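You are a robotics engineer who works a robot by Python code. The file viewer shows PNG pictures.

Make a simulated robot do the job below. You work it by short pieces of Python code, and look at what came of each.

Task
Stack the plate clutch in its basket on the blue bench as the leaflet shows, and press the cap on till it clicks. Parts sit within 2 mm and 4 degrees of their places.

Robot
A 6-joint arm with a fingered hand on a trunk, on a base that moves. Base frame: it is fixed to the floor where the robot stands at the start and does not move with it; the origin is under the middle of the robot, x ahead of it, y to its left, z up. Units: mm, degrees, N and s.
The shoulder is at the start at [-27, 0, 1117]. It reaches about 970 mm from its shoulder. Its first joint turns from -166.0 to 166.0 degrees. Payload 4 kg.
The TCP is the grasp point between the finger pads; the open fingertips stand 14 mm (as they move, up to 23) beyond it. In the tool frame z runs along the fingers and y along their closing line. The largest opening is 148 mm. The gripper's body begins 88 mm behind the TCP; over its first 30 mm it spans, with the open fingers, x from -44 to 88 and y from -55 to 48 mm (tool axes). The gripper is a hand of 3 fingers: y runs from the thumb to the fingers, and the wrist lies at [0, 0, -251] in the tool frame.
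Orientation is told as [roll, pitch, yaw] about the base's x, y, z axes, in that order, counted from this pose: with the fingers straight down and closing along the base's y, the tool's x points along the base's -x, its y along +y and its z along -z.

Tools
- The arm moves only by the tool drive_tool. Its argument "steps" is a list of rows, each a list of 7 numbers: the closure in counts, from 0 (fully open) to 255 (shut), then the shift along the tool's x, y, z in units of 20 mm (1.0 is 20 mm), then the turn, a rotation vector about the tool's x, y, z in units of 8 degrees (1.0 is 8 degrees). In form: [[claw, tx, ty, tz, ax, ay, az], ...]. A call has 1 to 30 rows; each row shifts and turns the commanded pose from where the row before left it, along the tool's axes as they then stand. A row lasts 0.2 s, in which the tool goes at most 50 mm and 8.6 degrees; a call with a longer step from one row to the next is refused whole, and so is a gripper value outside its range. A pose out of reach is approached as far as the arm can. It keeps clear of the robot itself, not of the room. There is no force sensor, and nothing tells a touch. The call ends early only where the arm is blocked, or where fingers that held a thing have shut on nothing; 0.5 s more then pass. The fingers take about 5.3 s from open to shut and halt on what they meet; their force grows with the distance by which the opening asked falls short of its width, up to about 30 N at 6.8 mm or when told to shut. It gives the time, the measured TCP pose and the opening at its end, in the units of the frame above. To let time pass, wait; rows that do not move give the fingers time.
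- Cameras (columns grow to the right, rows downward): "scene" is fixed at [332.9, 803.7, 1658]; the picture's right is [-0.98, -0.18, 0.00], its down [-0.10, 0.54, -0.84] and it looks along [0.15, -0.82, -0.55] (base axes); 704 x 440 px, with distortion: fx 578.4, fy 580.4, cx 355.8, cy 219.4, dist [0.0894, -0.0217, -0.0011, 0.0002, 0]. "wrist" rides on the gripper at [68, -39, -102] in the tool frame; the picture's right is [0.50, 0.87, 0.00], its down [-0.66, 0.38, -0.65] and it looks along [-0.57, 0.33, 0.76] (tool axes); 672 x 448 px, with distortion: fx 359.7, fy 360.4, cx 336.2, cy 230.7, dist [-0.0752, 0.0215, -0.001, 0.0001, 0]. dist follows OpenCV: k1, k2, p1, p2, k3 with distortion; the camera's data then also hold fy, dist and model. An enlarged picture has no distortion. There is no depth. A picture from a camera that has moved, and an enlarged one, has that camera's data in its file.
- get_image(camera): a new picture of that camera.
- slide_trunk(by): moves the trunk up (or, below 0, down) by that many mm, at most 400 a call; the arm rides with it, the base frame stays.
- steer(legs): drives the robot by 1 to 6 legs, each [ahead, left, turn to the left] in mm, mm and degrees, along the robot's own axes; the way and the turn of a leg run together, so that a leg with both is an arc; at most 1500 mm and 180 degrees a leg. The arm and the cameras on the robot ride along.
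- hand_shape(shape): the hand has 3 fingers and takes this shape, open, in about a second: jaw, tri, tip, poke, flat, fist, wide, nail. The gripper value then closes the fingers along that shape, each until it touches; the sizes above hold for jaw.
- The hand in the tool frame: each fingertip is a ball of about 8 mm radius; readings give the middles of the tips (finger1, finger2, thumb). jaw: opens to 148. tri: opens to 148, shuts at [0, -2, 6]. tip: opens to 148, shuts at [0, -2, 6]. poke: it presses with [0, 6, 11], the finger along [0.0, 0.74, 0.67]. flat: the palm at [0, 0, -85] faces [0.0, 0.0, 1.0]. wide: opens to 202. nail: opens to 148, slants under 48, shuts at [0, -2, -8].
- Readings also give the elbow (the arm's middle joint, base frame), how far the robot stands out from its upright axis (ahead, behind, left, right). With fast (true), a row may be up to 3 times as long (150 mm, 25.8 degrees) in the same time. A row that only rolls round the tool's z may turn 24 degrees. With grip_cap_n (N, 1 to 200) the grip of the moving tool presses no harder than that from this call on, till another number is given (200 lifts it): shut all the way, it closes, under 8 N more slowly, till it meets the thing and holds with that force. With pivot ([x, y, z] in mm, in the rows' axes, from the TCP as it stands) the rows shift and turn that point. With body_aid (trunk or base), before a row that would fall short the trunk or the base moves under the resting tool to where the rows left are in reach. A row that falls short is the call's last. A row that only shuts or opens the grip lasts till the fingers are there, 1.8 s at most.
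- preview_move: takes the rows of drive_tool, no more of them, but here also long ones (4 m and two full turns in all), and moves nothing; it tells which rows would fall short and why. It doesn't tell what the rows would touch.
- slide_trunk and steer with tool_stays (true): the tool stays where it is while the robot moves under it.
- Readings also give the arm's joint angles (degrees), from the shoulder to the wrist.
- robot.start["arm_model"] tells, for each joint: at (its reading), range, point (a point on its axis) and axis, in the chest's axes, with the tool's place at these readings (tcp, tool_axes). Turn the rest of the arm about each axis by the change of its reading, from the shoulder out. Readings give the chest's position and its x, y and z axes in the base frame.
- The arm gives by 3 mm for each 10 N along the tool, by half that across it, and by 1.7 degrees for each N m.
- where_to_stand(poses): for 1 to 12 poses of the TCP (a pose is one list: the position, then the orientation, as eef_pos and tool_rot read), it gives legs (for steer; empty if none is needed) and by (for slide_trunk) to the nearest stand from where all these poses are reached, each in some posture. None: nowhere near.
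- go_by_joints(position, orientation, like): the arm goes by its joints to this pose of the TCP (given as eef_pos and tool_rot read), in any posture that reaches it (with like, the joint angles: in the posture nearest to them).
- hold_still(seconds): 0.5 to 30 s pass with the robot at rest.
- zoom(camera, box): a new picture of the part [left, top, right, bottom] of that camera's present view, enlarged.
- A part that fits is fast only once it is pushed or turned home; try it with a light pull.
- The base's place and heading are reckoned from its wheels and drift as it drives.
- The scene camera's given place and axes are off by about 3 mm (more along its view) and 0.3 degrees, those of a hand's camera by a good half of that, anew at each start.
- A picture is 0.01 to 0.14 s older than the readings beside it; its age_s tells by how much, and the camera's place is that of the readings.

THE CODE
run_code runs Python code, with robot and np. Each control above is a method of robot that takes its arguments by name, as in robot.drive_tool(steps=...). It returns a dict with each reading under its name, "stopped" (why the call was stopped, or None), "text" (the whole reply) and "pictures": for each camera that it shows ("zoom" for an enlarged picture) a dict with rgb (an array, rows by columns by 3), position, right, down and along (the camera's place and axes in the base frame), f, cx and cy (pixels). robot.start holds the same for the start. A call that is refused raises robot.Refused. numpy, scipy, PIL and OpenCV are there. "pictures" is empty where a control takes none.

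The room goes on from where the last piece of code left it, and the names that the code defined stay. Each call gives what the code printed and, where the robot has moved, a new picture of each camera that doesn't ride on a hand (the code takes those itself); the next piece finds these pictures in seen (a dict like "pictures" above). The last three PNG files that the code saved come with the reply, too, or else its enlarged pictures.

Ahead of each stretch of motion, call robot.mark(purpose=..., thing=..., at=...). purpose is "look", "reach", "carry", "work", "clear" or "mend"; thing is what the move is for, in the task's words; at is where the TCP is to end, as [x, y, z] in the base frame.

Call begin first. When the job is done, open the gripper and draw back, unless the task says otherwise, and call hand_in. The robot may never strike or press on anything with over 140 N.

Request:
begin()

```text
The code runs in /workdir/runs/start0.
time_s: 0.0
eef_pos: [191.9, -375.9, 1162.9]
tool_rot: [0.0, 0.0, 0.0]
opening: 148.0
shape: jaw
fingertips: [[71.3, 41.2, 5.3], [-70.0, 41.4, 5.6], [0.7, -82.7, 6.3]]
joint angles: [65.1, 4.9, 0.0, 98.8, 7.7, 73.0, -157.2]
elbow: [55.0, -62.9, 1477.5]
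trunk travel left (down, up): [-267.0, 50.0]
robot x, y, heading: [5.7, 2.6, -0.1]
stands out: [274.0, 283.0, 360.0, 467.0]
chest position: [-56.8, -1.0, 1121.2]
chest axes: [[0.9901, 0.0, -0.1404], [0.0, 1.0, 0.0], [0.1404, 0.0, 0.9901]]
at 0 s; pictures: scene
```

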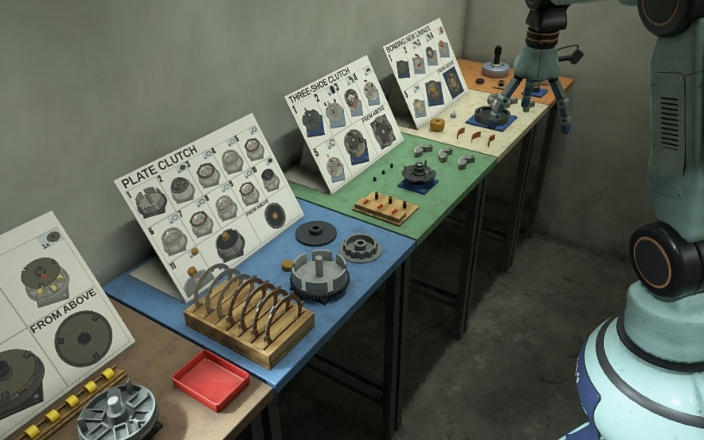

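```python
from PIL import Image
import json
print(robot.start['text'])
print({k:v for k,v in robot.start.items() if k not in('pictures','text')})
def save(p,name):
    Image.fromarray(p['rgb']).save(name)
r=robot.zoom(camera='scene',box=[105,105,305,305]); save(r['pictures']['zoom'],'a.png'); print(r['text'])
print({k:v for k,v in r['pictures']['zoom'].items() if k!='rgb'}, r['pictures']['zoom']['rgb'].shape)
r=robot.zoom(camera='scene',box=[170,205,400,375]); save(r['pictures']['zoom'],'b.png')
r=robot.get_image(camera='wrist'); save(r['pictures']['wrist'],'c.png')
```

```text
time_s: 0.0
eef_pos: [191.9, -375.9, 1162.9]
tool_rot: [0.0, 0.0, 0.0]
opening: 148.0
shape: jaw
fingertips: [[71.3, 41.2, 5.3], [-70.0, 41.4, 5.6], [0.7, -82.7, 6.3]]
joint angles: [65.1, 4.9, 0.0, 98.8, 7.7, 73.0, -157.2]
elbow: [55.0, -62.9, 1477.5]
trunk travel left (down, up): [-267.0, 50.0]
robot x, y, heading: [5.7, 2.6, -0.1]
stands out: [274.0, 283.0, 360.0, 467.0]
chest position: [-56.8, -1.0, 1121.2]
chest axes: [[0.9901, 0.0, -0.1404], [0.0, 1.0, 0.0], [0.1404, 0.0, 0.9901]]
{'stopped': None, 'time_s': 0.0, 'eef_pos': [191.9, -375.9, 1162.9], 'tool_rot': [0.0, 0.0, 0.0], 'opening': 148.0, 'shape': 'jaw', 'fingertips': [[71.3, 41.2, 5.3], [-70.0, 41.4, 5.6], [0.7, -82.7, 6.3]], 'joint angles': [65.1, 4.9, 0.0, 98.8, 7.7, 73.0, -157.2], 'elbow': [55.0, -62.9, 1477.5], 'trunk travel left (down, up)': [-267.0, 50.0], 'robot x, y, heading': [5.7, 2.6, -0.1], 'stands out': [274.0, 283.0, 360.0, 467.0], 'chest position': [-56.8, -1.0, 1121.2], 'chest axes': [[0.9901, 0.0, -0.1404], [0.0, 1.0, 0.0], [0.1404, 0.0, 0.9901]], 'arm_model': {'at': [65.13, 4.9, 0.0, 98.78, 7.68, 73.03, -157.16], 'range': [[-164.0, 164.0], [-84.0, 118.0], [0.0, 0.0], [2.0, 147.0], [-164.0, 164.0], [-115.0, 115.0], [-172.0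, 172.0]], 'point': [[30.0, 0.0, -167.5], [30.0, 0.0, 0.0], [34.0, -8.7, 111.9], [59.4, -63.4, 369.8], [108.4, -169.1, 380.6], [204.4, -376.2, 324.9], [214.2, -376.2, 255.6]], 'axis': [[0.0, 0.0, -1.0], [0.9073, 0.4205, 0.0], [0.0, 0.0, 0.0], [0.9073, 0.4205, 0.0], [0.4086, -0.8815, -0.2366], [0.9124, 0.3881, 0.1298], [0.1409, 0.0, -0.99]], 'slides': [False, False, False, False, False, False, False], 'tcp': [239.7, -376.2, 76.8], 'tool_axes': [[-0.99, 0.0001, -0.1409], [0.0001, 1.0, 0.0], [0.1409, 0.0, -0.99]]}}
2.22 times; it has an f, cx and cy of its own
{'position': array([ 332.9,  803.7, 1658. ]), 'right': array([-0.9829, -0.1842,  0.    ]), 'down': array([-0.1009,  0.5386, -0.8365]), 'along': array([ 0.1541, -0.8222, -0.5479]), 'f': 1286.4, 'cx': 682.8, 'cy': 252.2, 'age_s': 0.049} (442, 704, 3)
at 0 s; pictures: a.png, b.png, c.png
```

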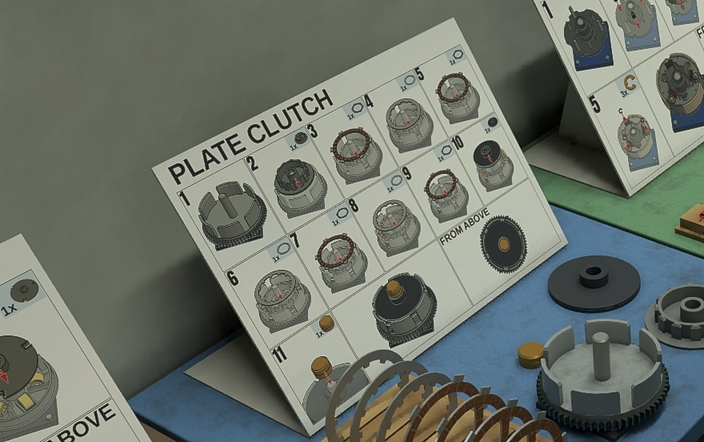

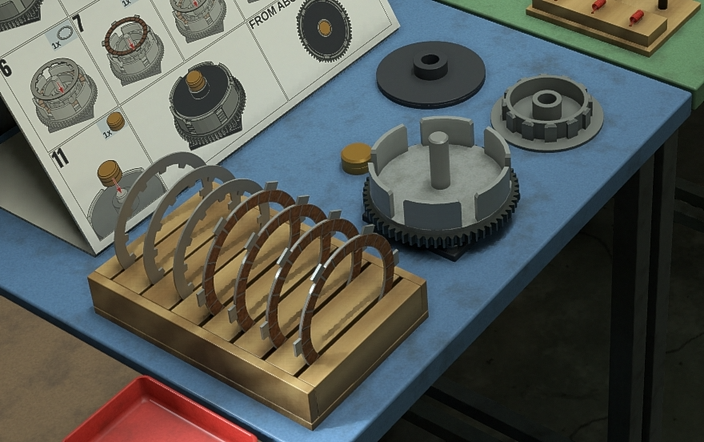

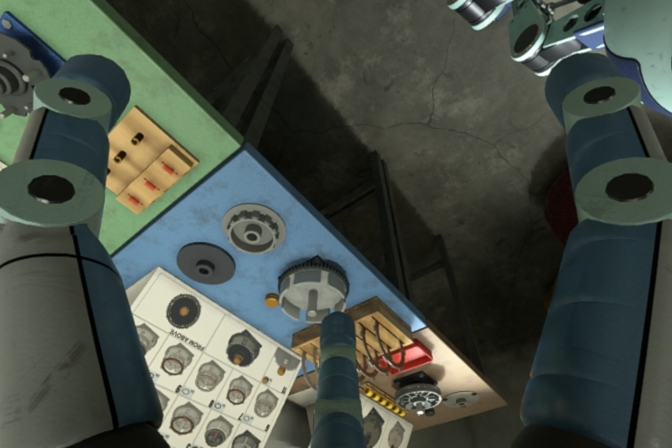

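```python
def zs(box,name,cam='scene'):
    r=robot.zoom(camera=cam,box=box); p=r['pictures']['zoom']; save(p,name); return p
zs([115,150,215,225],'a.png')
zs([185,115,290,195],'b.png')
zs([145,190,250,265],'c.png')
```

```text
at 0 s; pictures: a.png, b.png, c.png
```

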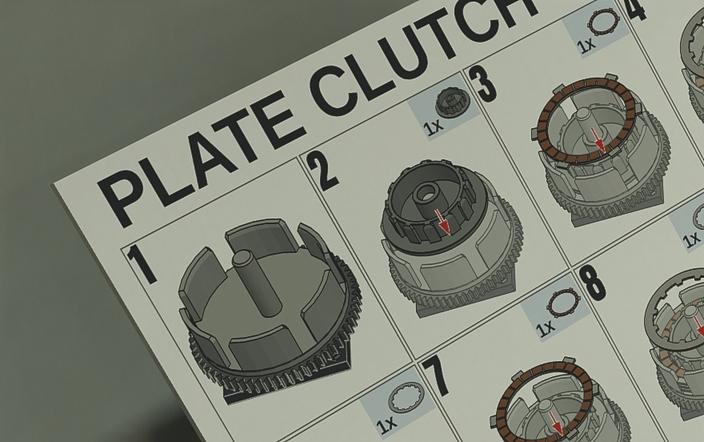

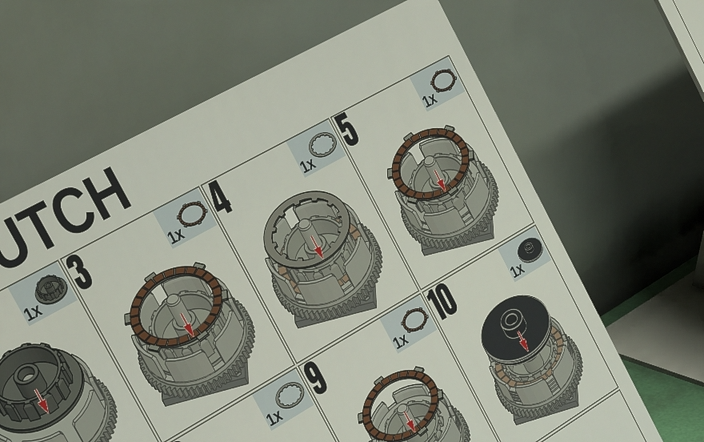

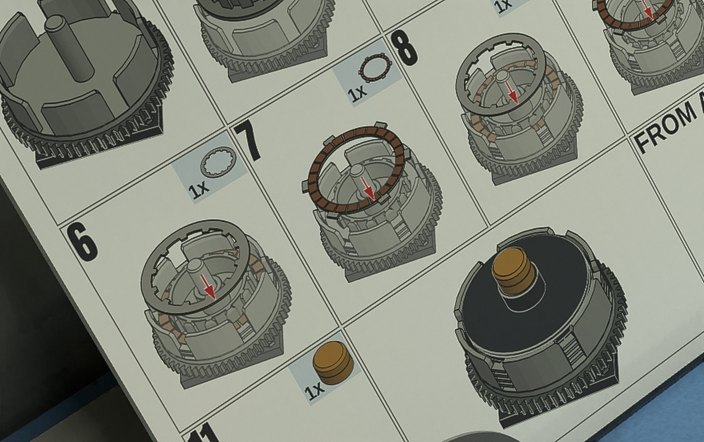

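```python
zs([205,160,310,235],'a.png')
zs([165,220,275,300],'b.png')
zs([270,215,390,310],'c.png')
```

```text
at 0 s; pictures: a.png, b.png, c.png
```

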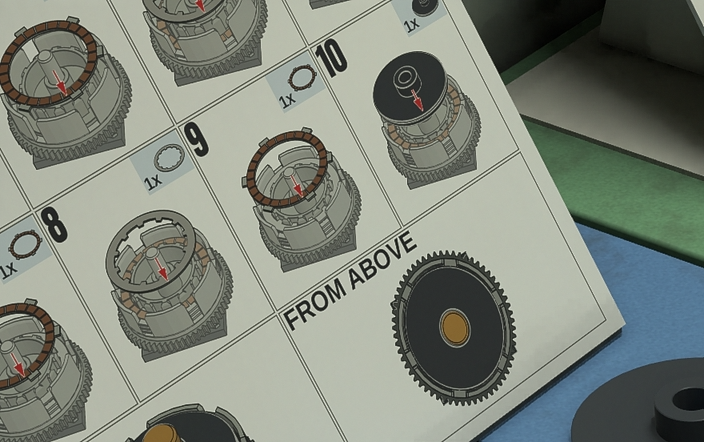

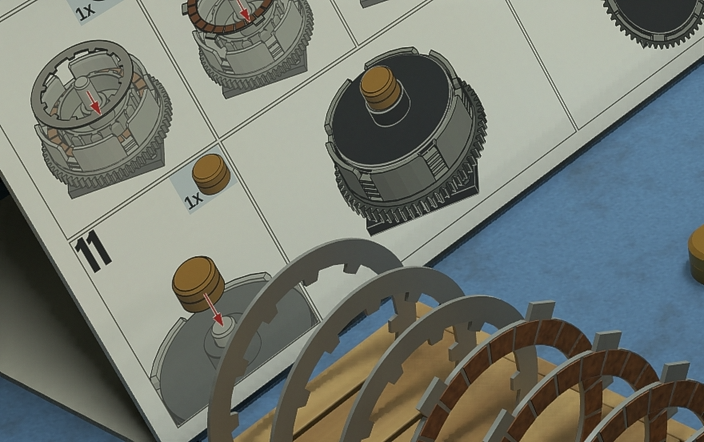

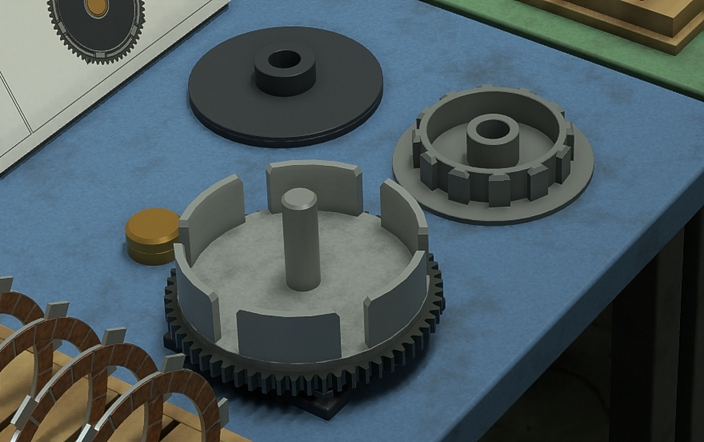

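```python
P={}
P['s_rack']=zs([180,255,320,375],'a.png')
P['w0_parts']=zs([165,185,365,335],'b.png','wrist')
P['w0_rack']=zs([270,280,440,410],'c.png','wrist')
for k,p in P.items(): print(k,{a:b for a,b in p.items() if a!='rgb'})
```

```text
s_rack {'position': array([ 332.9,  803.7, 1658. ]), 'right': array([-0.9829, -0.1842,  0.    ]), 'down': array([-0.1009,  0.5386, -0.8365]), 'along': array([ 0.1541, -0.8222, -0.5479]), 'f': 2146.6, 'cx': 741.7, 'cy': -130.8, 'age_s': 0.049}
w0_parts {'position': array([ 124.7, -414.3, 1264.7]), 'right': array([-4.993e-01,  8.664e-01, -6.000e-04]), 'down': array([0.655 , 0.3779, 0.6543]), 'along': array([ 0.5672,  0.3263, -0.7563]), 'f': 1053.2, 'cx': 550.1, 'cy': 135.7, 'age_s': 0.027}
w0_rack {'position': array([ 124.7, -414.3, 1264.7]), 'right': array([-4.993e-01,  8.664e-01, -6.000e-04]), 'down': array([0.655 , 0.3779, 0.6543]), 'along': array([ 0.5672,  0.3263, -0.7563]), 'f': 1200.3, 'cx': 271.3, 'cy': -164.7, 'age_s': 0.027}
at 0 s; pictures: a.png, b.png, c.png
```

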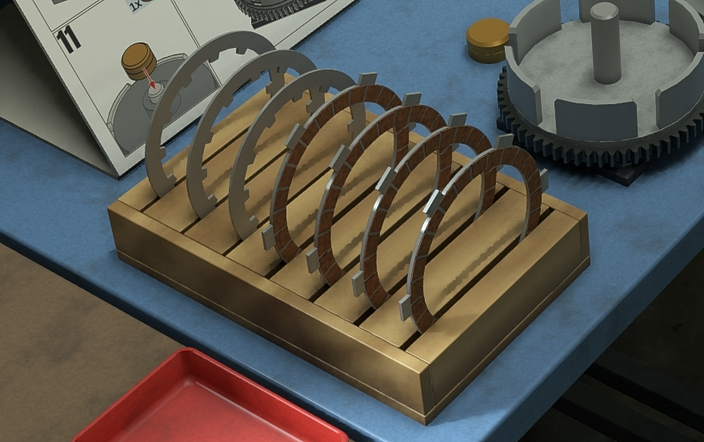

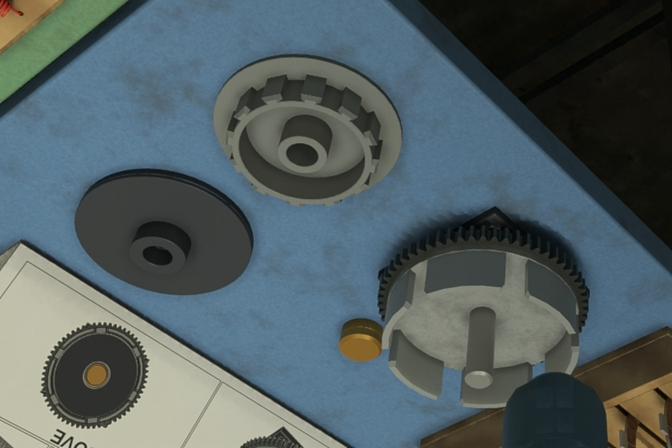

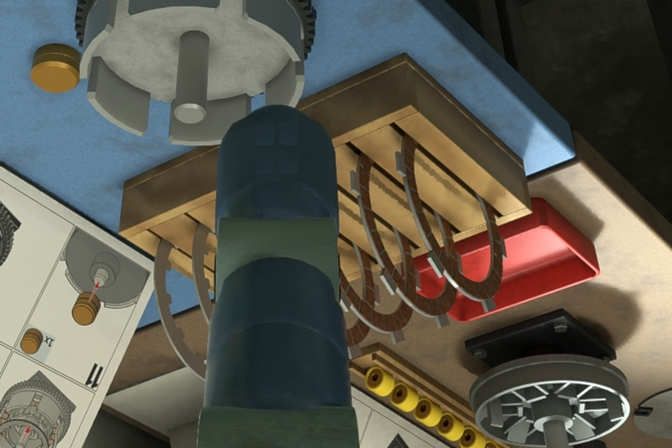

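```python
import cv2
from scipy.spatial.transform import Rotation as Rot
from scipy.optimize import least_squares
np.set_printoptions(precision=2,suppress=True,linewidth=150)
P['s_parts']=zs([270,215,390,310],'a.png')
def ray(p,u,v):
    d=p['along']+p['right']*(u-p['cx'])/p['f']+p['down']*(v-p['cy'])/p['f']
    return np.array(p['position'],float),d/np.linalg.norm(d)
def proj(p,X):
    X=np.asarray(X,float)-p['position']
    z=X@p['along']
    return np.stack([p['cx']+p['f']*(X@p['right'])/z,p['cy']+p['f']*(X@p['down'])/z],-1)
def tri(*obs):
    A=np.zeros((3,3));b=np.zeros(3);R=[]
    for p,u,v in obs:
        o,d=ray(p,u,v);M=np.eye(3)-np.outer(d,d);A+=M;b+=M@o;R.append((o,M))
    X=np.linalg.solve(A,b)
    return X,[round(float(np.linalg.norm(M@(X-o))),2) for o,M in R]
def onz(p,u,v,z):
    o,d=ray(p,u,v);return o+d*(z-o[2])/d[2]
s=P['s_parts'];w=P['w0_parts']
print('shaft top',tri((s,299.5,197),(w,479,380)))
print('hub boss',tri((s,492.5,129),(w,302,155)))
print('pp boss',tri((s,284.5,59),(w,157,255)))
print('cap',tri((s,153,225),(w,360,346)))
s=P['s_rack'];w=P['w0_rack']
print('rack corner top (near, -y)',tri((s,587,213),(w,411,105)))
print('rack corner bot (near, -y)',tri((s,590,262),(w,406,53)))
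print('rack corner top (near, +y)',tri((s,428,364),(w,531,212)))
print('rack corner top (far, -y)',tri((s,287,74),(w,120,232)))
print(robot.start['pictures']['scene'].keys())
```

```text
shaft top (array([ 601.52, -190.25,  883.88]), [1.69, 1.69])
hub boss (array([ 535.23, -338.87,  828.24]), [1.42, 1.42])
pp boss (array([ 659.66, -385.36,  826.01]), [1.68, 1.68])
cap (array([ 691.99, -238.84,  817.07]), [2.2, 2.2])
rack corner top (near, -y) (array([581.28, -59.31, 842.52]), [1.38, 1.38])
rack corner bot (near, -y) (array([580.88, -59.5 , 805.14]), [1.66, 1.66])
rack corner top (near, +y) (array([633.01,  67.94, 844.81]), [1.26, 1.26])
rack corner top (far, -y) (array([ 790.13, -146.28,  841.78]), [1.35, 1.35])
dict_keys(['position', 'right', 'down', 'along', 'f', 'cx', 'cy', 'fy', 'dist', 'model', 'age_s', 'rgb'])
at 0 s; pictures: a.png
```

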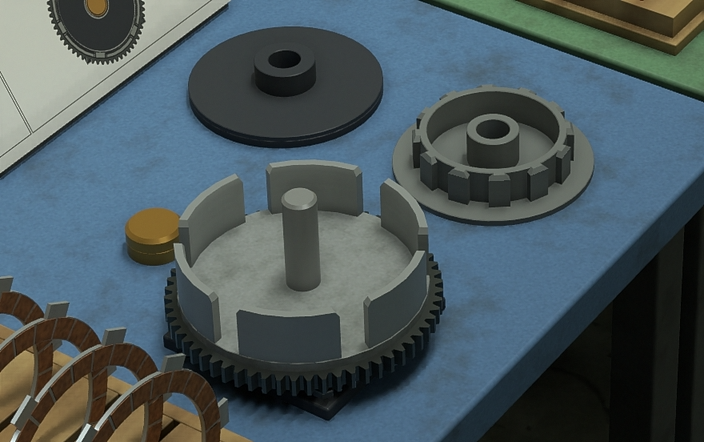

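```python
def zc(cam,u,v,k=6):
    W,H=(704,440) if cam=='scene' else (672,448)
    w,h=W/k,H/k
    l=min(max(u-w/2,0),W-w);t=min(max(v-h/2,0),H-h)
    r=robot.zoom(camera=cam,box=[l,t,l+w,t+h]);return r['pictures']['zoom']
def show(p,name,box=None,k=2,pts=None,lines=None,gain=1.0):
    im=p['rgb']
    if box is None: box=[0,0,im.shape[1],im.shape[0]]
    l,t,r,b=box
    im=cv2.resize(im[t:b,l:r],None,fx=k,fy=k,interpolation=cv2.INTER_CUBIC)
    if gain!=1: im=(255*np.clip(im/255.,0,1)**(1/gain)).astype(np.uint8)
    im=np.ascontiguousarray(im)
    cols=[(255,0,0),(0,255,0),(255,255,0),(0,255,255),(255,0,255),(255,128,0)]
    T=lambda q:((np.asarray(q)-[l,t]+0.5)*k-0.5)
    if lines:
        for i,L in enumerate(lines):
            q=T(proj(p,L)); cv2.polylines(im,[np.round(q*16).astype(np.int32)],False,cols[i%6],1,cv2.LINE_AA,4)
    if pts is not None:
        for q in T(pts): cv2.circle(im,tuple(np.round(q*16).astype(int)),24,(255,0,0),-1,cv2.LINE_AA,4)
    Image.fromarray(im).save(name)
P['s_basket']=zc('scene',319,275); show(P['s_basket'],'a.png',[130,20,580,420],3,gain=1.3)
P['s_hub']=zc('scene',340,242); show(P['s_hub'],'b.png',[50,70,650,370],2.4,gain=1.3)
P['s_pl']=zc('scene',250,303,5.2); show(P['s_pl'],'c.png',k=2,gain=1.3)
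```

```text
at 0 s; pictures: a.png, b.png, c.png
```

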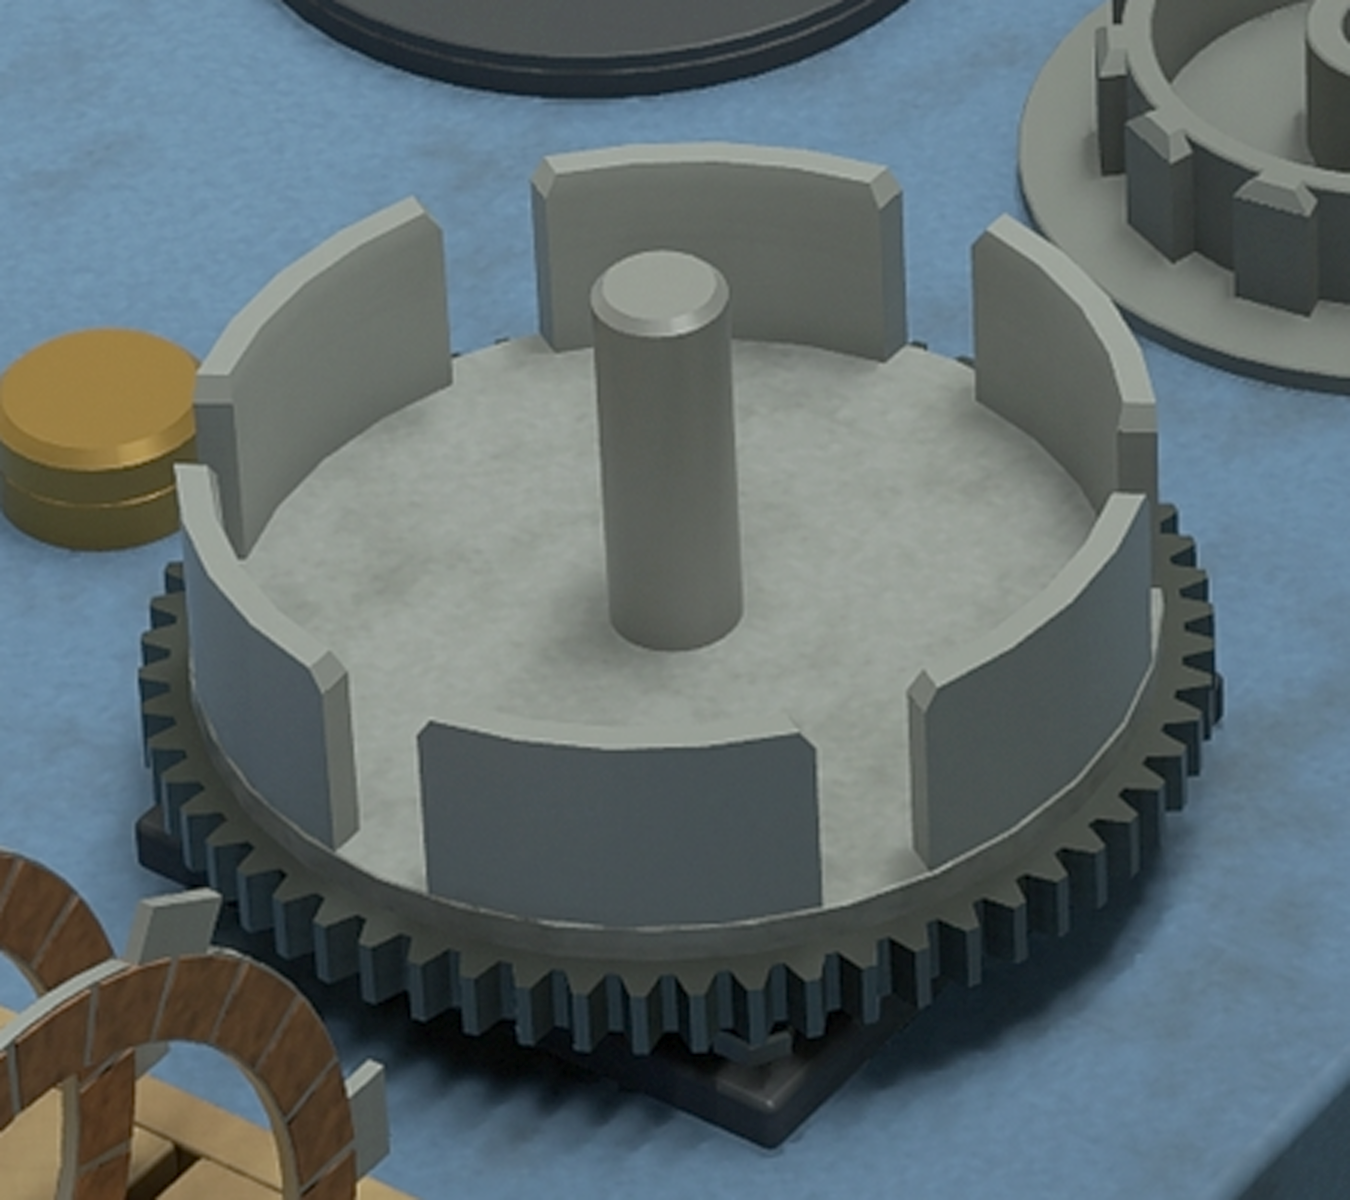

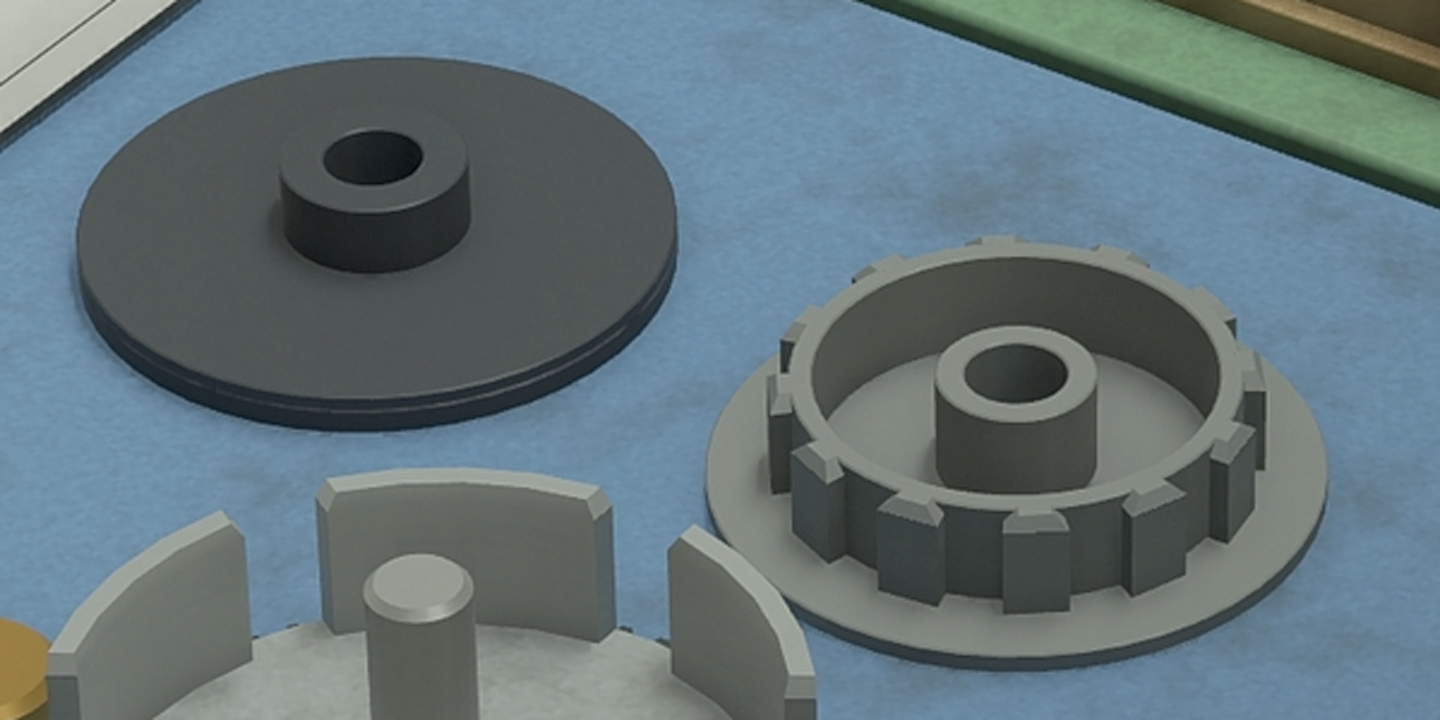

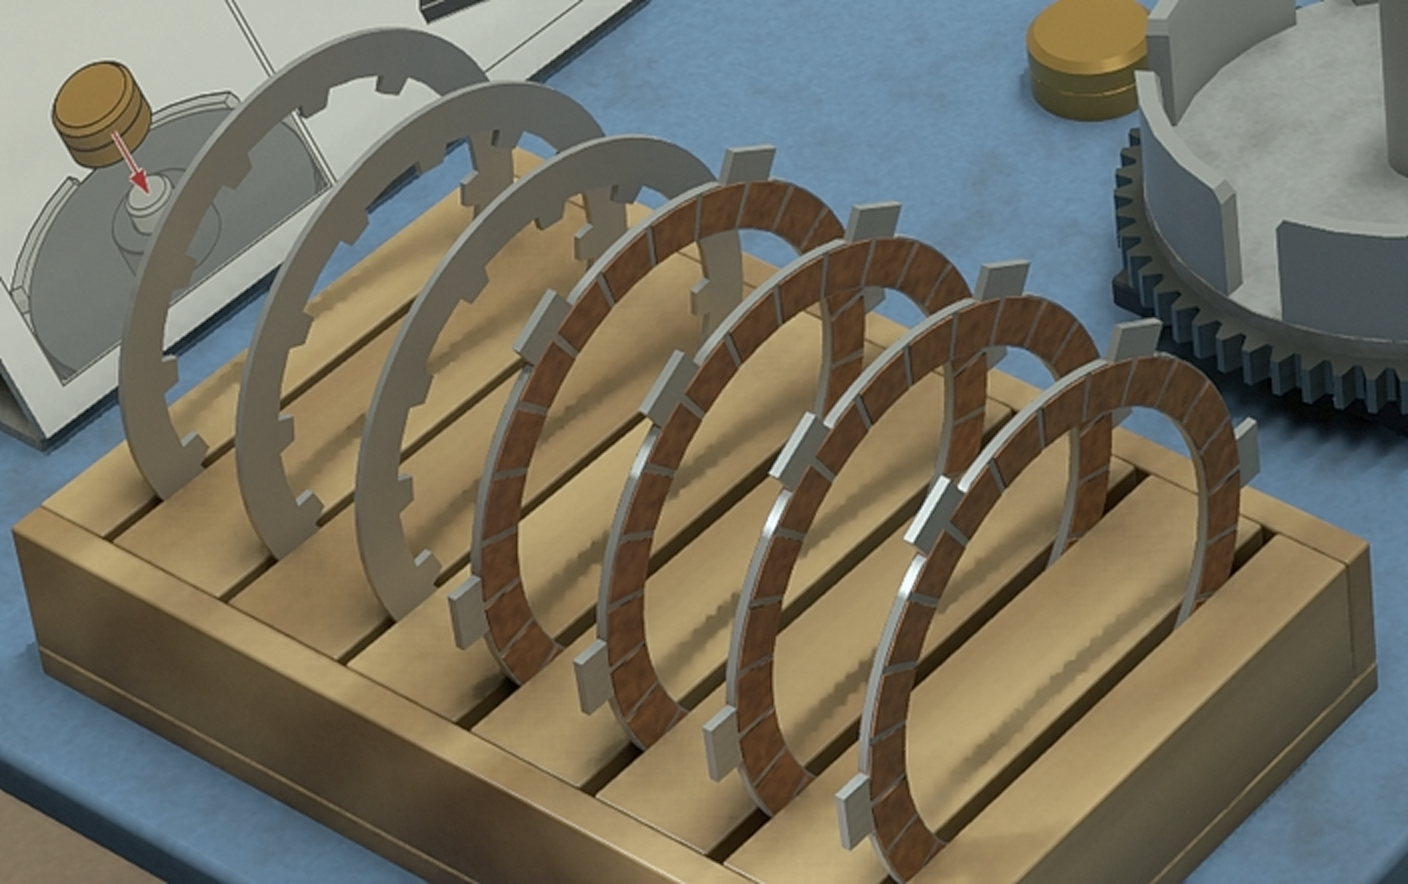

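```python
P['w0_basket']=zc('wrist',310,290); show(P['w0_basket'],'a.png',k=2,gain=1.3)
P['w0_hub']=zc('wrist',232,243); show(P['w0_hub'],'b.png',k=2,gain=1.3)
P['w0_pl']=zc('wrist',375,340); show(P['w0_pl'],'c.png',k=2,gain=1.3)
```

```text
at 0 s; pictures: a.png, b.png, c.png
```

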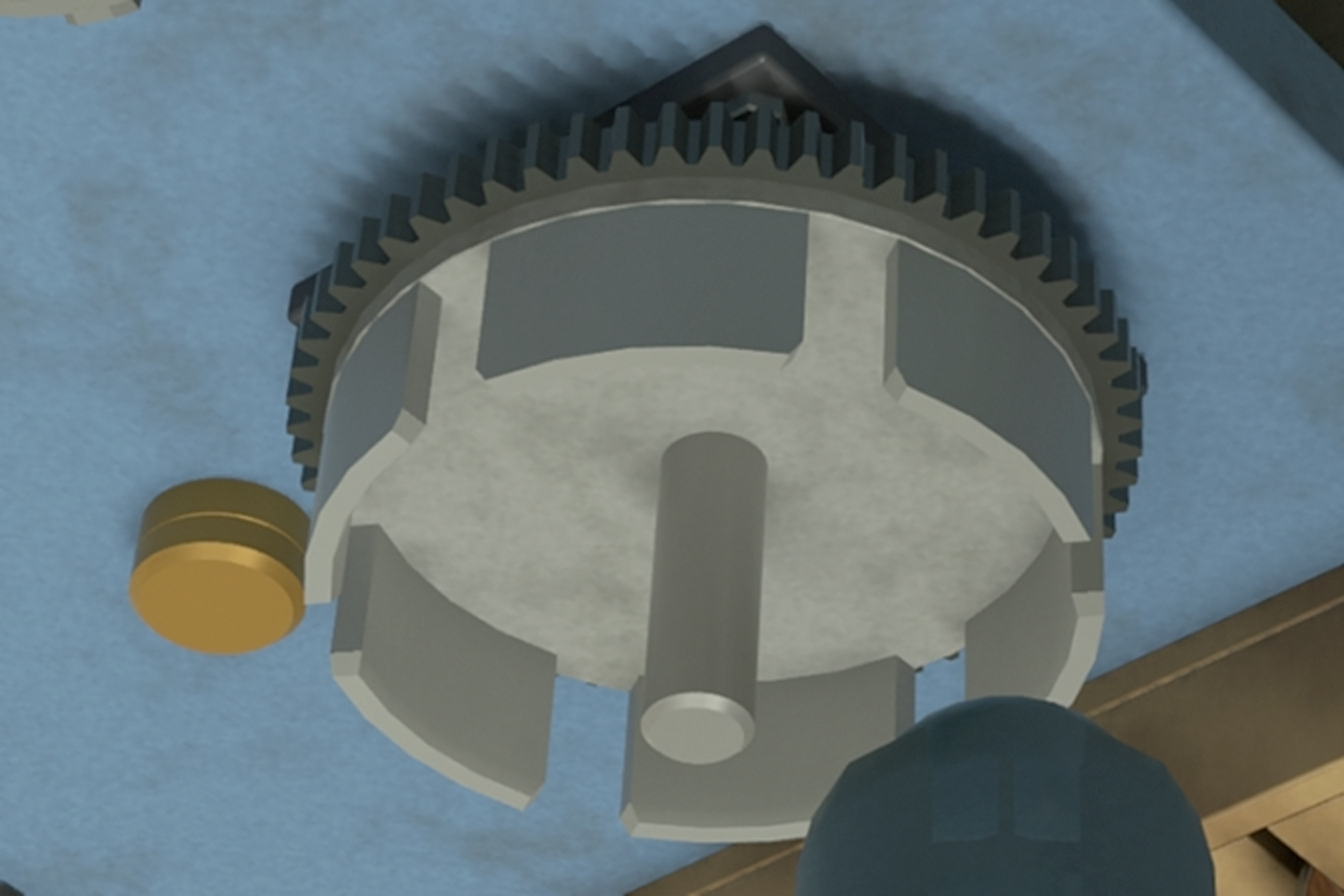

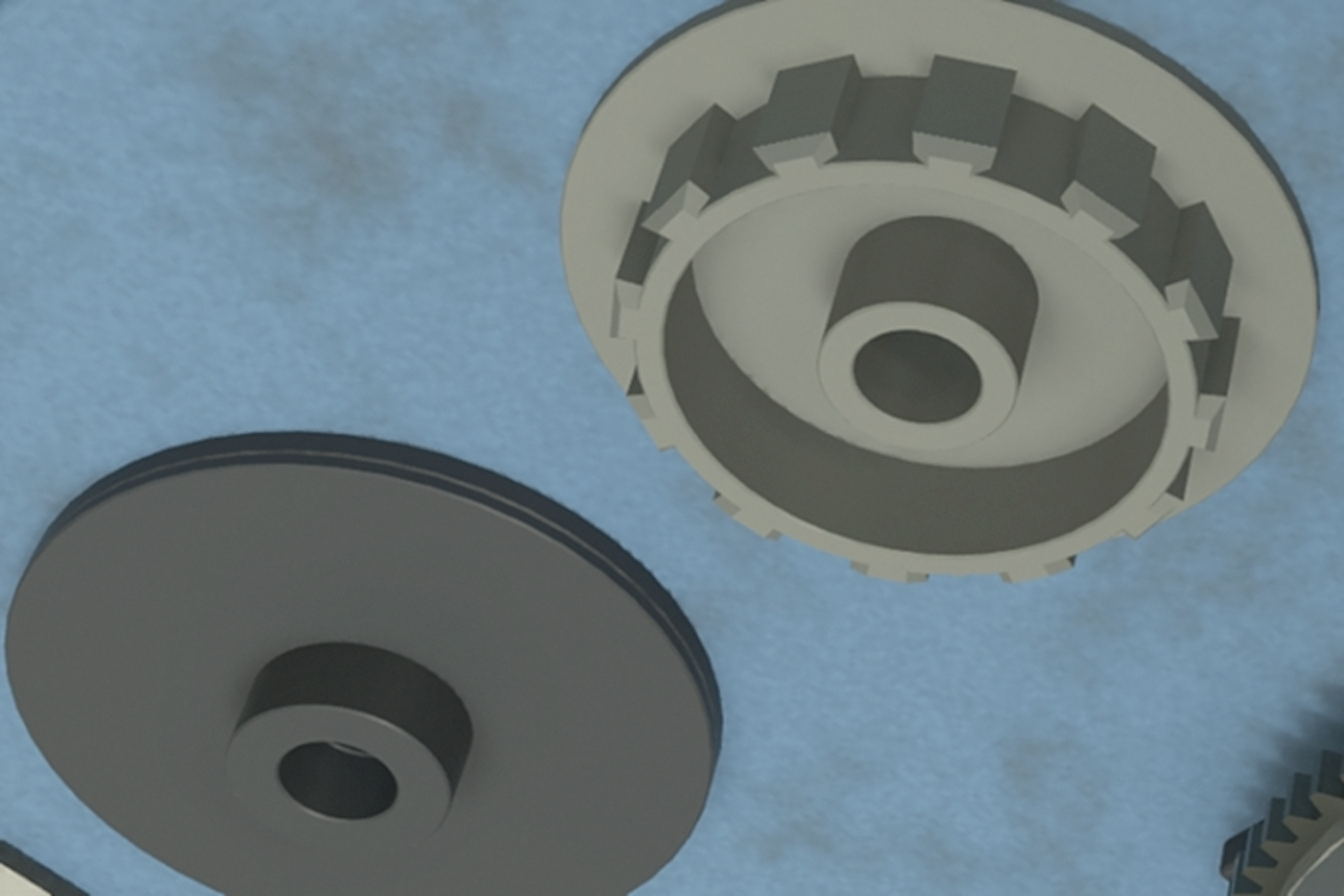

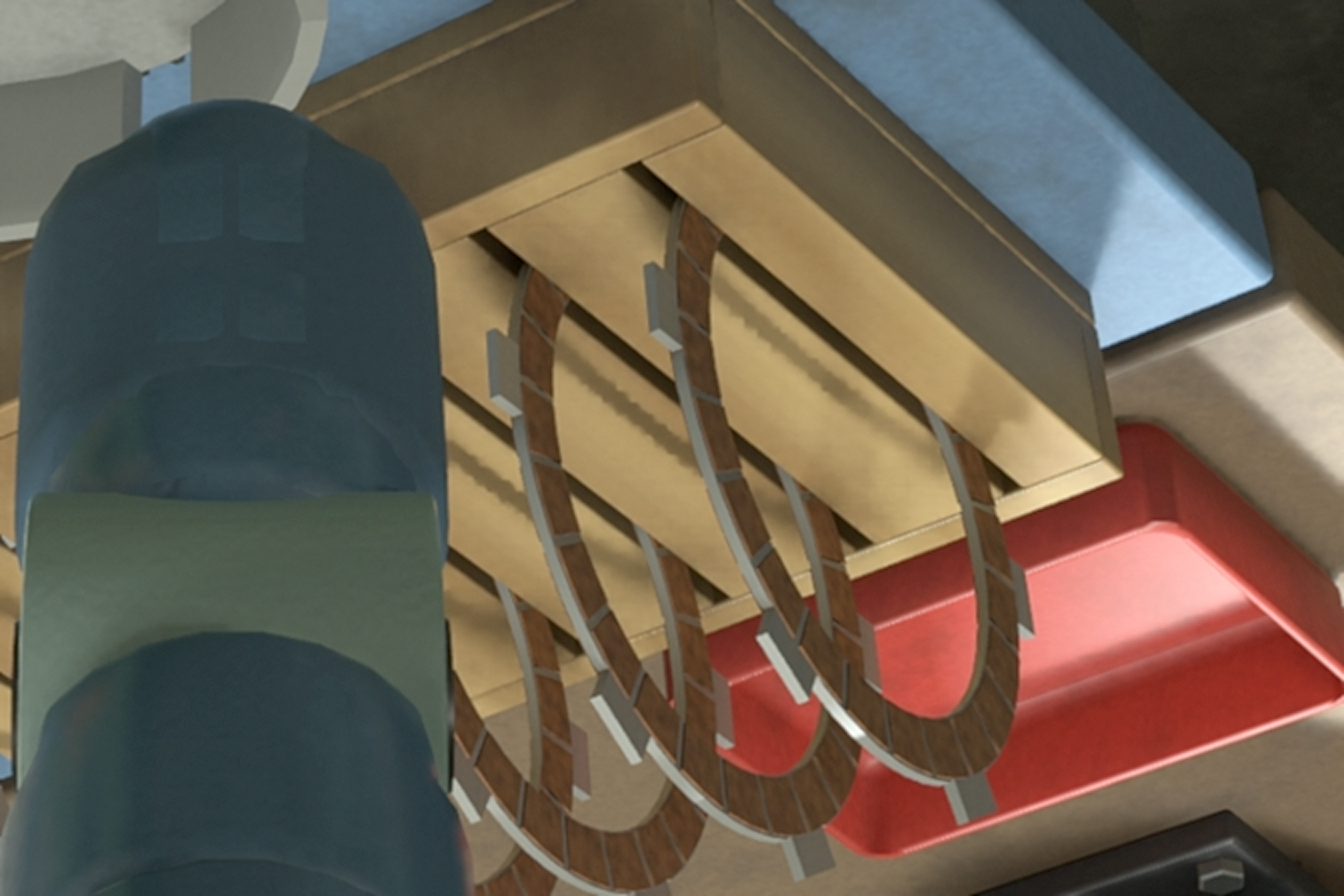

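```python
def un(X,Y,k,l=0,t=0): return ((X+0.5)/k-0.5+l,(Y+0.5)/k-0.5+t)
bs=[(1,1,'o','t',432,721),(1,1,'o','c',418,738),(1,1,'o','f',428,891),(1,-1,'o','t',312,668),(1,-1,'i','t',331,648),(1,-1,'i','c',347,670),(1,-1,'o','c',325,692),(1,-1,'i','f',358,828),(1,-1,'o','f',335,849),
(2,-1,'o','t',799,731),(2,-1,'o','c',816,750),(2,-1,'o','f',822,904),(2,1,'i','t',921,668),(2,1,'o','t',940,688),(2,1,'i','c',907,690),(2,1,'o','c',926,711),(2,1,'i','f',913,849),(2,1,'o','f',930,869),
(3,-1,'i','t',1113,492),(3,-1,'o','t',1146,494),(3,1,'i','t',1122,401),(3,1,'o','t',1155,402),(3,1,'i','c',1120,431),(3,1,'o','c',1156,432),
(4,-1,'o','t',1004,214),(4,-1,'i','t',987,230),(4,-1,'i','c',971,245),(4,-1,'i','f',976,399),(4,1,'o','t',887,166),(4,1,'i','t',870,183),(4,1,'o','c',903,190),(4,1,'i','c',882,206),(4,1,'i','f',886,360),(4,1,'o','f',906,342),
(5,-1,'o','t',545,156),(5,-1,'i','t',559,172),(5,-1,'o','c',531,178),(5,-1,'i','c',546,196),(5,-1,'i','f',556,350),(5,-1,'o','f',540,331),(5,1,'o','t',412,196),(5,1,'i','t',426,213),(5,1,'i','c',442,229),(5,1,'i','f',452,383),
(0,-1,'o','t',197,374),(0,-1,'i','t',229,375),(0,-1,'o','c',195,402),(0,-1,'i','c',233,404),(0,-1,'i','f',245,557),(0,1,'o','t',174,463),(0,1,'i','t',208,465)]
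bw=[(3,1,'o','f',809,213),(3,1,'o','c',803,340),(3,1,'o','t',790,354),(3,-1,'o','f',899,239),(3,-1,'o','c',896,367),(3,-1,'o','t',908,388),(3,-1,'i','t',897,403),(3,-1,'i','c',883,385),
(4,-1,'o','f',491,241),(4,-1,'o','c',477,368),(4,-1,'o','t',486,379),(4,1,'o','f',420,282),(4,1,'i','f',441,297),(4,1,'o','c',404,407),(4,1,'i','c',425,423),(4,1,'o','t',392,431),(4,1,'i','t',410,444),
(5,-1,'o','t',305,603),(5,-1,'i','t',331,601),(5,1,'i','f',380,524),(5,1,'o','f',352,526),(5,1,'o','c',332,653),(5,1,'i','c',361,651),(5,1,'o','t',332,675),(5,1,'i','t',358,673),
(0,-1,'i','f',556,655),(0,-1,'i','c',546,781),(0,-1,'i','t',533,796),(0,-1,'o','t',523,810),(0,1,'i','t',638,822),(0,1,'o','t',631,836),(0,1,'o','c',621,816),(0,1,'i','c',630,802),
(1,-1,'i','f',897,656),(1,-1,'o','f',915,669),(1,1,'i','f',966,621),(2,-1,'i','c',1072,592),(2,-1,'o','c',1102,591),(2,-1,'i','t',1078,617),(2,-1,'o','t',1104,616),(2,1,'i','t',1062,542),(2,1,'o','t',1089,541)]
def bpt(q,k,s,io,lv):
    cx,cy,zt,phi,Ri,Ro,H,ch,wi,wo,cw=q[:11]
    a=np.radians(phi+60*k);R=Ri if io=='i' else Ro;w=(wi if io=='i' else wo)+(cw if lv=='t' else 0)
    r=np.sqrt(R*R-w*w);z=zt-{'t':0,'c':ch,'f':H}[lv]
    return np.array([cx+r*np.cos(a)-s*w*np.sin(a),cy+r*np.sin(a)+s*w*np.cos(a),z])
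def res(q):
    o=[]
    for k,s,io,lv,X,Y in bs: o+=list(proj(P['s_basket'],bpt(q,k,s,io,lv))+q[11:13]-un(X,Y,3,130,20))
    for k,s,io,lv,X,Y in bw: o+=list(proj(P['w0_basket'],bpt(q,k,s,io,lv))-un(X,Y,2))
    o+=list(q[11:13]/20)
    return np.array(o)
f=least_squares(res,[601,-190,860,12,60,65,27,3,7,7,2,0,0]);print(f.x,np.std(f.fun),np.abs(f.fun).max())
qb=f.x
```

```text
[ 603.99 -188.17  857.71    7.42   56.49   60.86   27.9     3.11    7.22    7.25    1.9     4.47  -13.87] 0.6598347280403596 2.0140267629612936
at 0 s; pictures: none, as the robot has not moved
```

```python
from scipy.ndimage import map_coordinates, gaussian_filter
def corr(p,rv=(0,0,0),dt=(0,0,0)):
    # small correction of a camera, in its own axes (deg, mm)
    A=np.stack([p['right'],p['down'],p['along']],1)
    U,_,Vt=np.linalg.svd(A);A=U@Vt
    B=A@Rot.from_rotvec(np.radians(rv)).as_matrix()
    q=dict(p);q['right'],q['down'],q['along']=B.T;q['position']=np.array(p['position'],float)+A@np.array(dt,float);return q
f_=P['s_basket']['f'];print(f_)
SC=dict(rv=np.degrees([-13.87/f_,-4.47/f_,0]),dt=np.zeros(3))
S=lambda k:corr(P[k] if isinstance(k,str) else k,**SC)
print(proj(S('s_basket'),[604,-188,857])-proj(P['s_basket'],[604,-188,857]))
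def circ(c,r,a0=0,a1=360,n=None,R=np.eye(3)):
    if n is None: n=max(6,int(abs(a1-a0)/4))
    a=np.radians(np.linspace(a0,a1,n));return np.asarray(c,float)+np.stack([r*np.cos(a),r*np.sin(a),0*a],1)@R.T
def edge_search(p,L,rng,sig=0.8):
    key='_g%.1f'%sig
    if key not in p: p[key]=gaussian_filter(p['rgb'].astype(float),(sig,sig,0))
    im=p[key];q=proj(p,L);t=np.gradient(q,axis=0);t/=np.linalg.norm(t,axis=1,keepdims=True)+1e-9;n=np.stack([-t[:,1],t[:,0]],1)
    s=np.arange(-rng-0.5,rng+0.51,0.25);X=q[:,None]+s[None,:,None]*n[:,None]
    V=np.stack([map_coordinates(im[...,c],[X[...,1],X[...,0]],order=1,mode='nearest') for c in range(3)],-1)
    G=np.linalg.norm(V[:,4:]-V[:,:-4],axis=-1);sc=s[2:-2]
    G=gaussian_filter(G,(0,1.0))
    i=np.argmax(G*(1-0.35*(sc/rng)**2),1);g=G[np.arange(len(G)),i]
    ok=(i>0)&(i<len(sc)-1)&(g>3)&(q[:,0]>2)&(q[:,1]>2)&(q[:,0]<im.shape[1]-3)&(q[:,1]<im.shape[0]-3)
    if 'mask' in p:
        qi=np.clip(np.round(q).astype(int),0,[im.shape[1]-1,im.shape[0]-1]);ok&=~p['mask'][qi[:,1],qi[:,0]]
    return q+sc[i][:,None]*n,n,ok
def efit(model,q0,rngs=(6,4,3,2,2),prior=None,verbose=True):
    # model(q) -> list of (picture, curve)
    q=np.array(q0,float);q0=q.copy()
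    for rng in rngs:
        E=[edge_search(p,L,rng) for p,L in model(q)]
        def res(x):
            o=[(((proj(p,L)-e)*n).sum(1))[ok] for (p,L),(e,n,ok) in zip(model(x),E)]
            if prior is not None: o.append((x-q0)/np.asarray(prior,float))
            return np.concatenate(o)
        f=least_squares(res,q,loss='cauchy',f_scale=max(0.35,rng/6));q=f.x
    if verbose: print('fit',q,'n',len(f.fun),'med %.2f'%np.median(np.abs(f.fun)),'inl %.2f'%np.mean(np.abs(f.fun)<0.7))
    return q
s=S('s_hub');w=P['w0_hub']
us=lambda X,Y:un(X,Y,2.4,50,70);uw=lambda X,Y:un(X,Y,2)
hubc,e=tri((s,*us(1016,373)),(w,*uw(918,376)));print(hubc,e)
ppc,e=tri((s,*us(373,157)),(w,*uw(338,781)));print(ppc,e)
capc,e=tri((S('s_pl'),*un(1088,24,2)),(P['w0_basket'],*uw(217,606)));print(capc,e)
def mhub(q):
    x,y,z,rb,rB,ri,ro,rf,zf,zb,zi=q
    o=[]
    for p,a in((s,100),(w,190)):
        o+=[(p,circ([x,y,z],rb)),(p,circ([x,y,z],rB,a-80,a+80)),(p,circ([x,y,z],ri,a+100,a+260)),(p,circ([x,y,z],ro,a-70,a+70)),(p,circ([x,y,zf],rf,a-80,a+80)),(p,circ([x,y,zb],rf,a-60,a+60)),(p,circ([x,y,zi],ri,a+120,a+240))]
    return o
qh=efit(mhub,[*hubc,9,14,35.5,39,54,hubc[2]-21,hubc[2]-24,hubc[2]-21],rngs=(5,3,2,2))
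def mpp(q):
    x,y,z,rb,rB,rf,zf,zb=q
    o=[]
    for p,a in((s,105),(w,183)):
        o+=[(p,circ([x,y,z],rb)),(p,circ([x,y,z],rB,a-80,a+80)),(p,circ([x,y,zf],rB,a-70,a+70)),(p,circ([x,y,zf],rf)),(p,circ([x,y,zb],rf,a-60,a+60))]
    return o
qp=efit(mpp,[*ppc,9,17,54.5,ppc[2]-13,ppc[2]-20],rngs=(5,3,2,2))
show(s,'a.png',[50,70,650,370],2.4,lines=[L for p,L in mhub(qh)+mpp(qp) if p is s],gain=1.3)
show(w,'b.png',lines=[L for p,L in mhub(qh)+mpp(qp) if p is w],gain=1.3)
```

```text
3475.4
[  4.6  -13.88]
[ 537.67 -337.65  823.16] [0.01, 0.01]
[ 662.73 -384.03  821.39] [0.23, 0.23]
[ 694.77 -236.46  815.41] [0.4, 0.4]
fit [ 537.83 -337.68  823.13    8.93   13.92   35.07   39.     53.69  803.46  800.13  804.32] n 564 med 0.24 inl 0.95
fit [ 663.04 -384.11  821.17    8.92   16.7    53.81  807.39  800.09] n 548 med 0.49 inl 0.69
at 0 s; pictures: a.png, b.png
```

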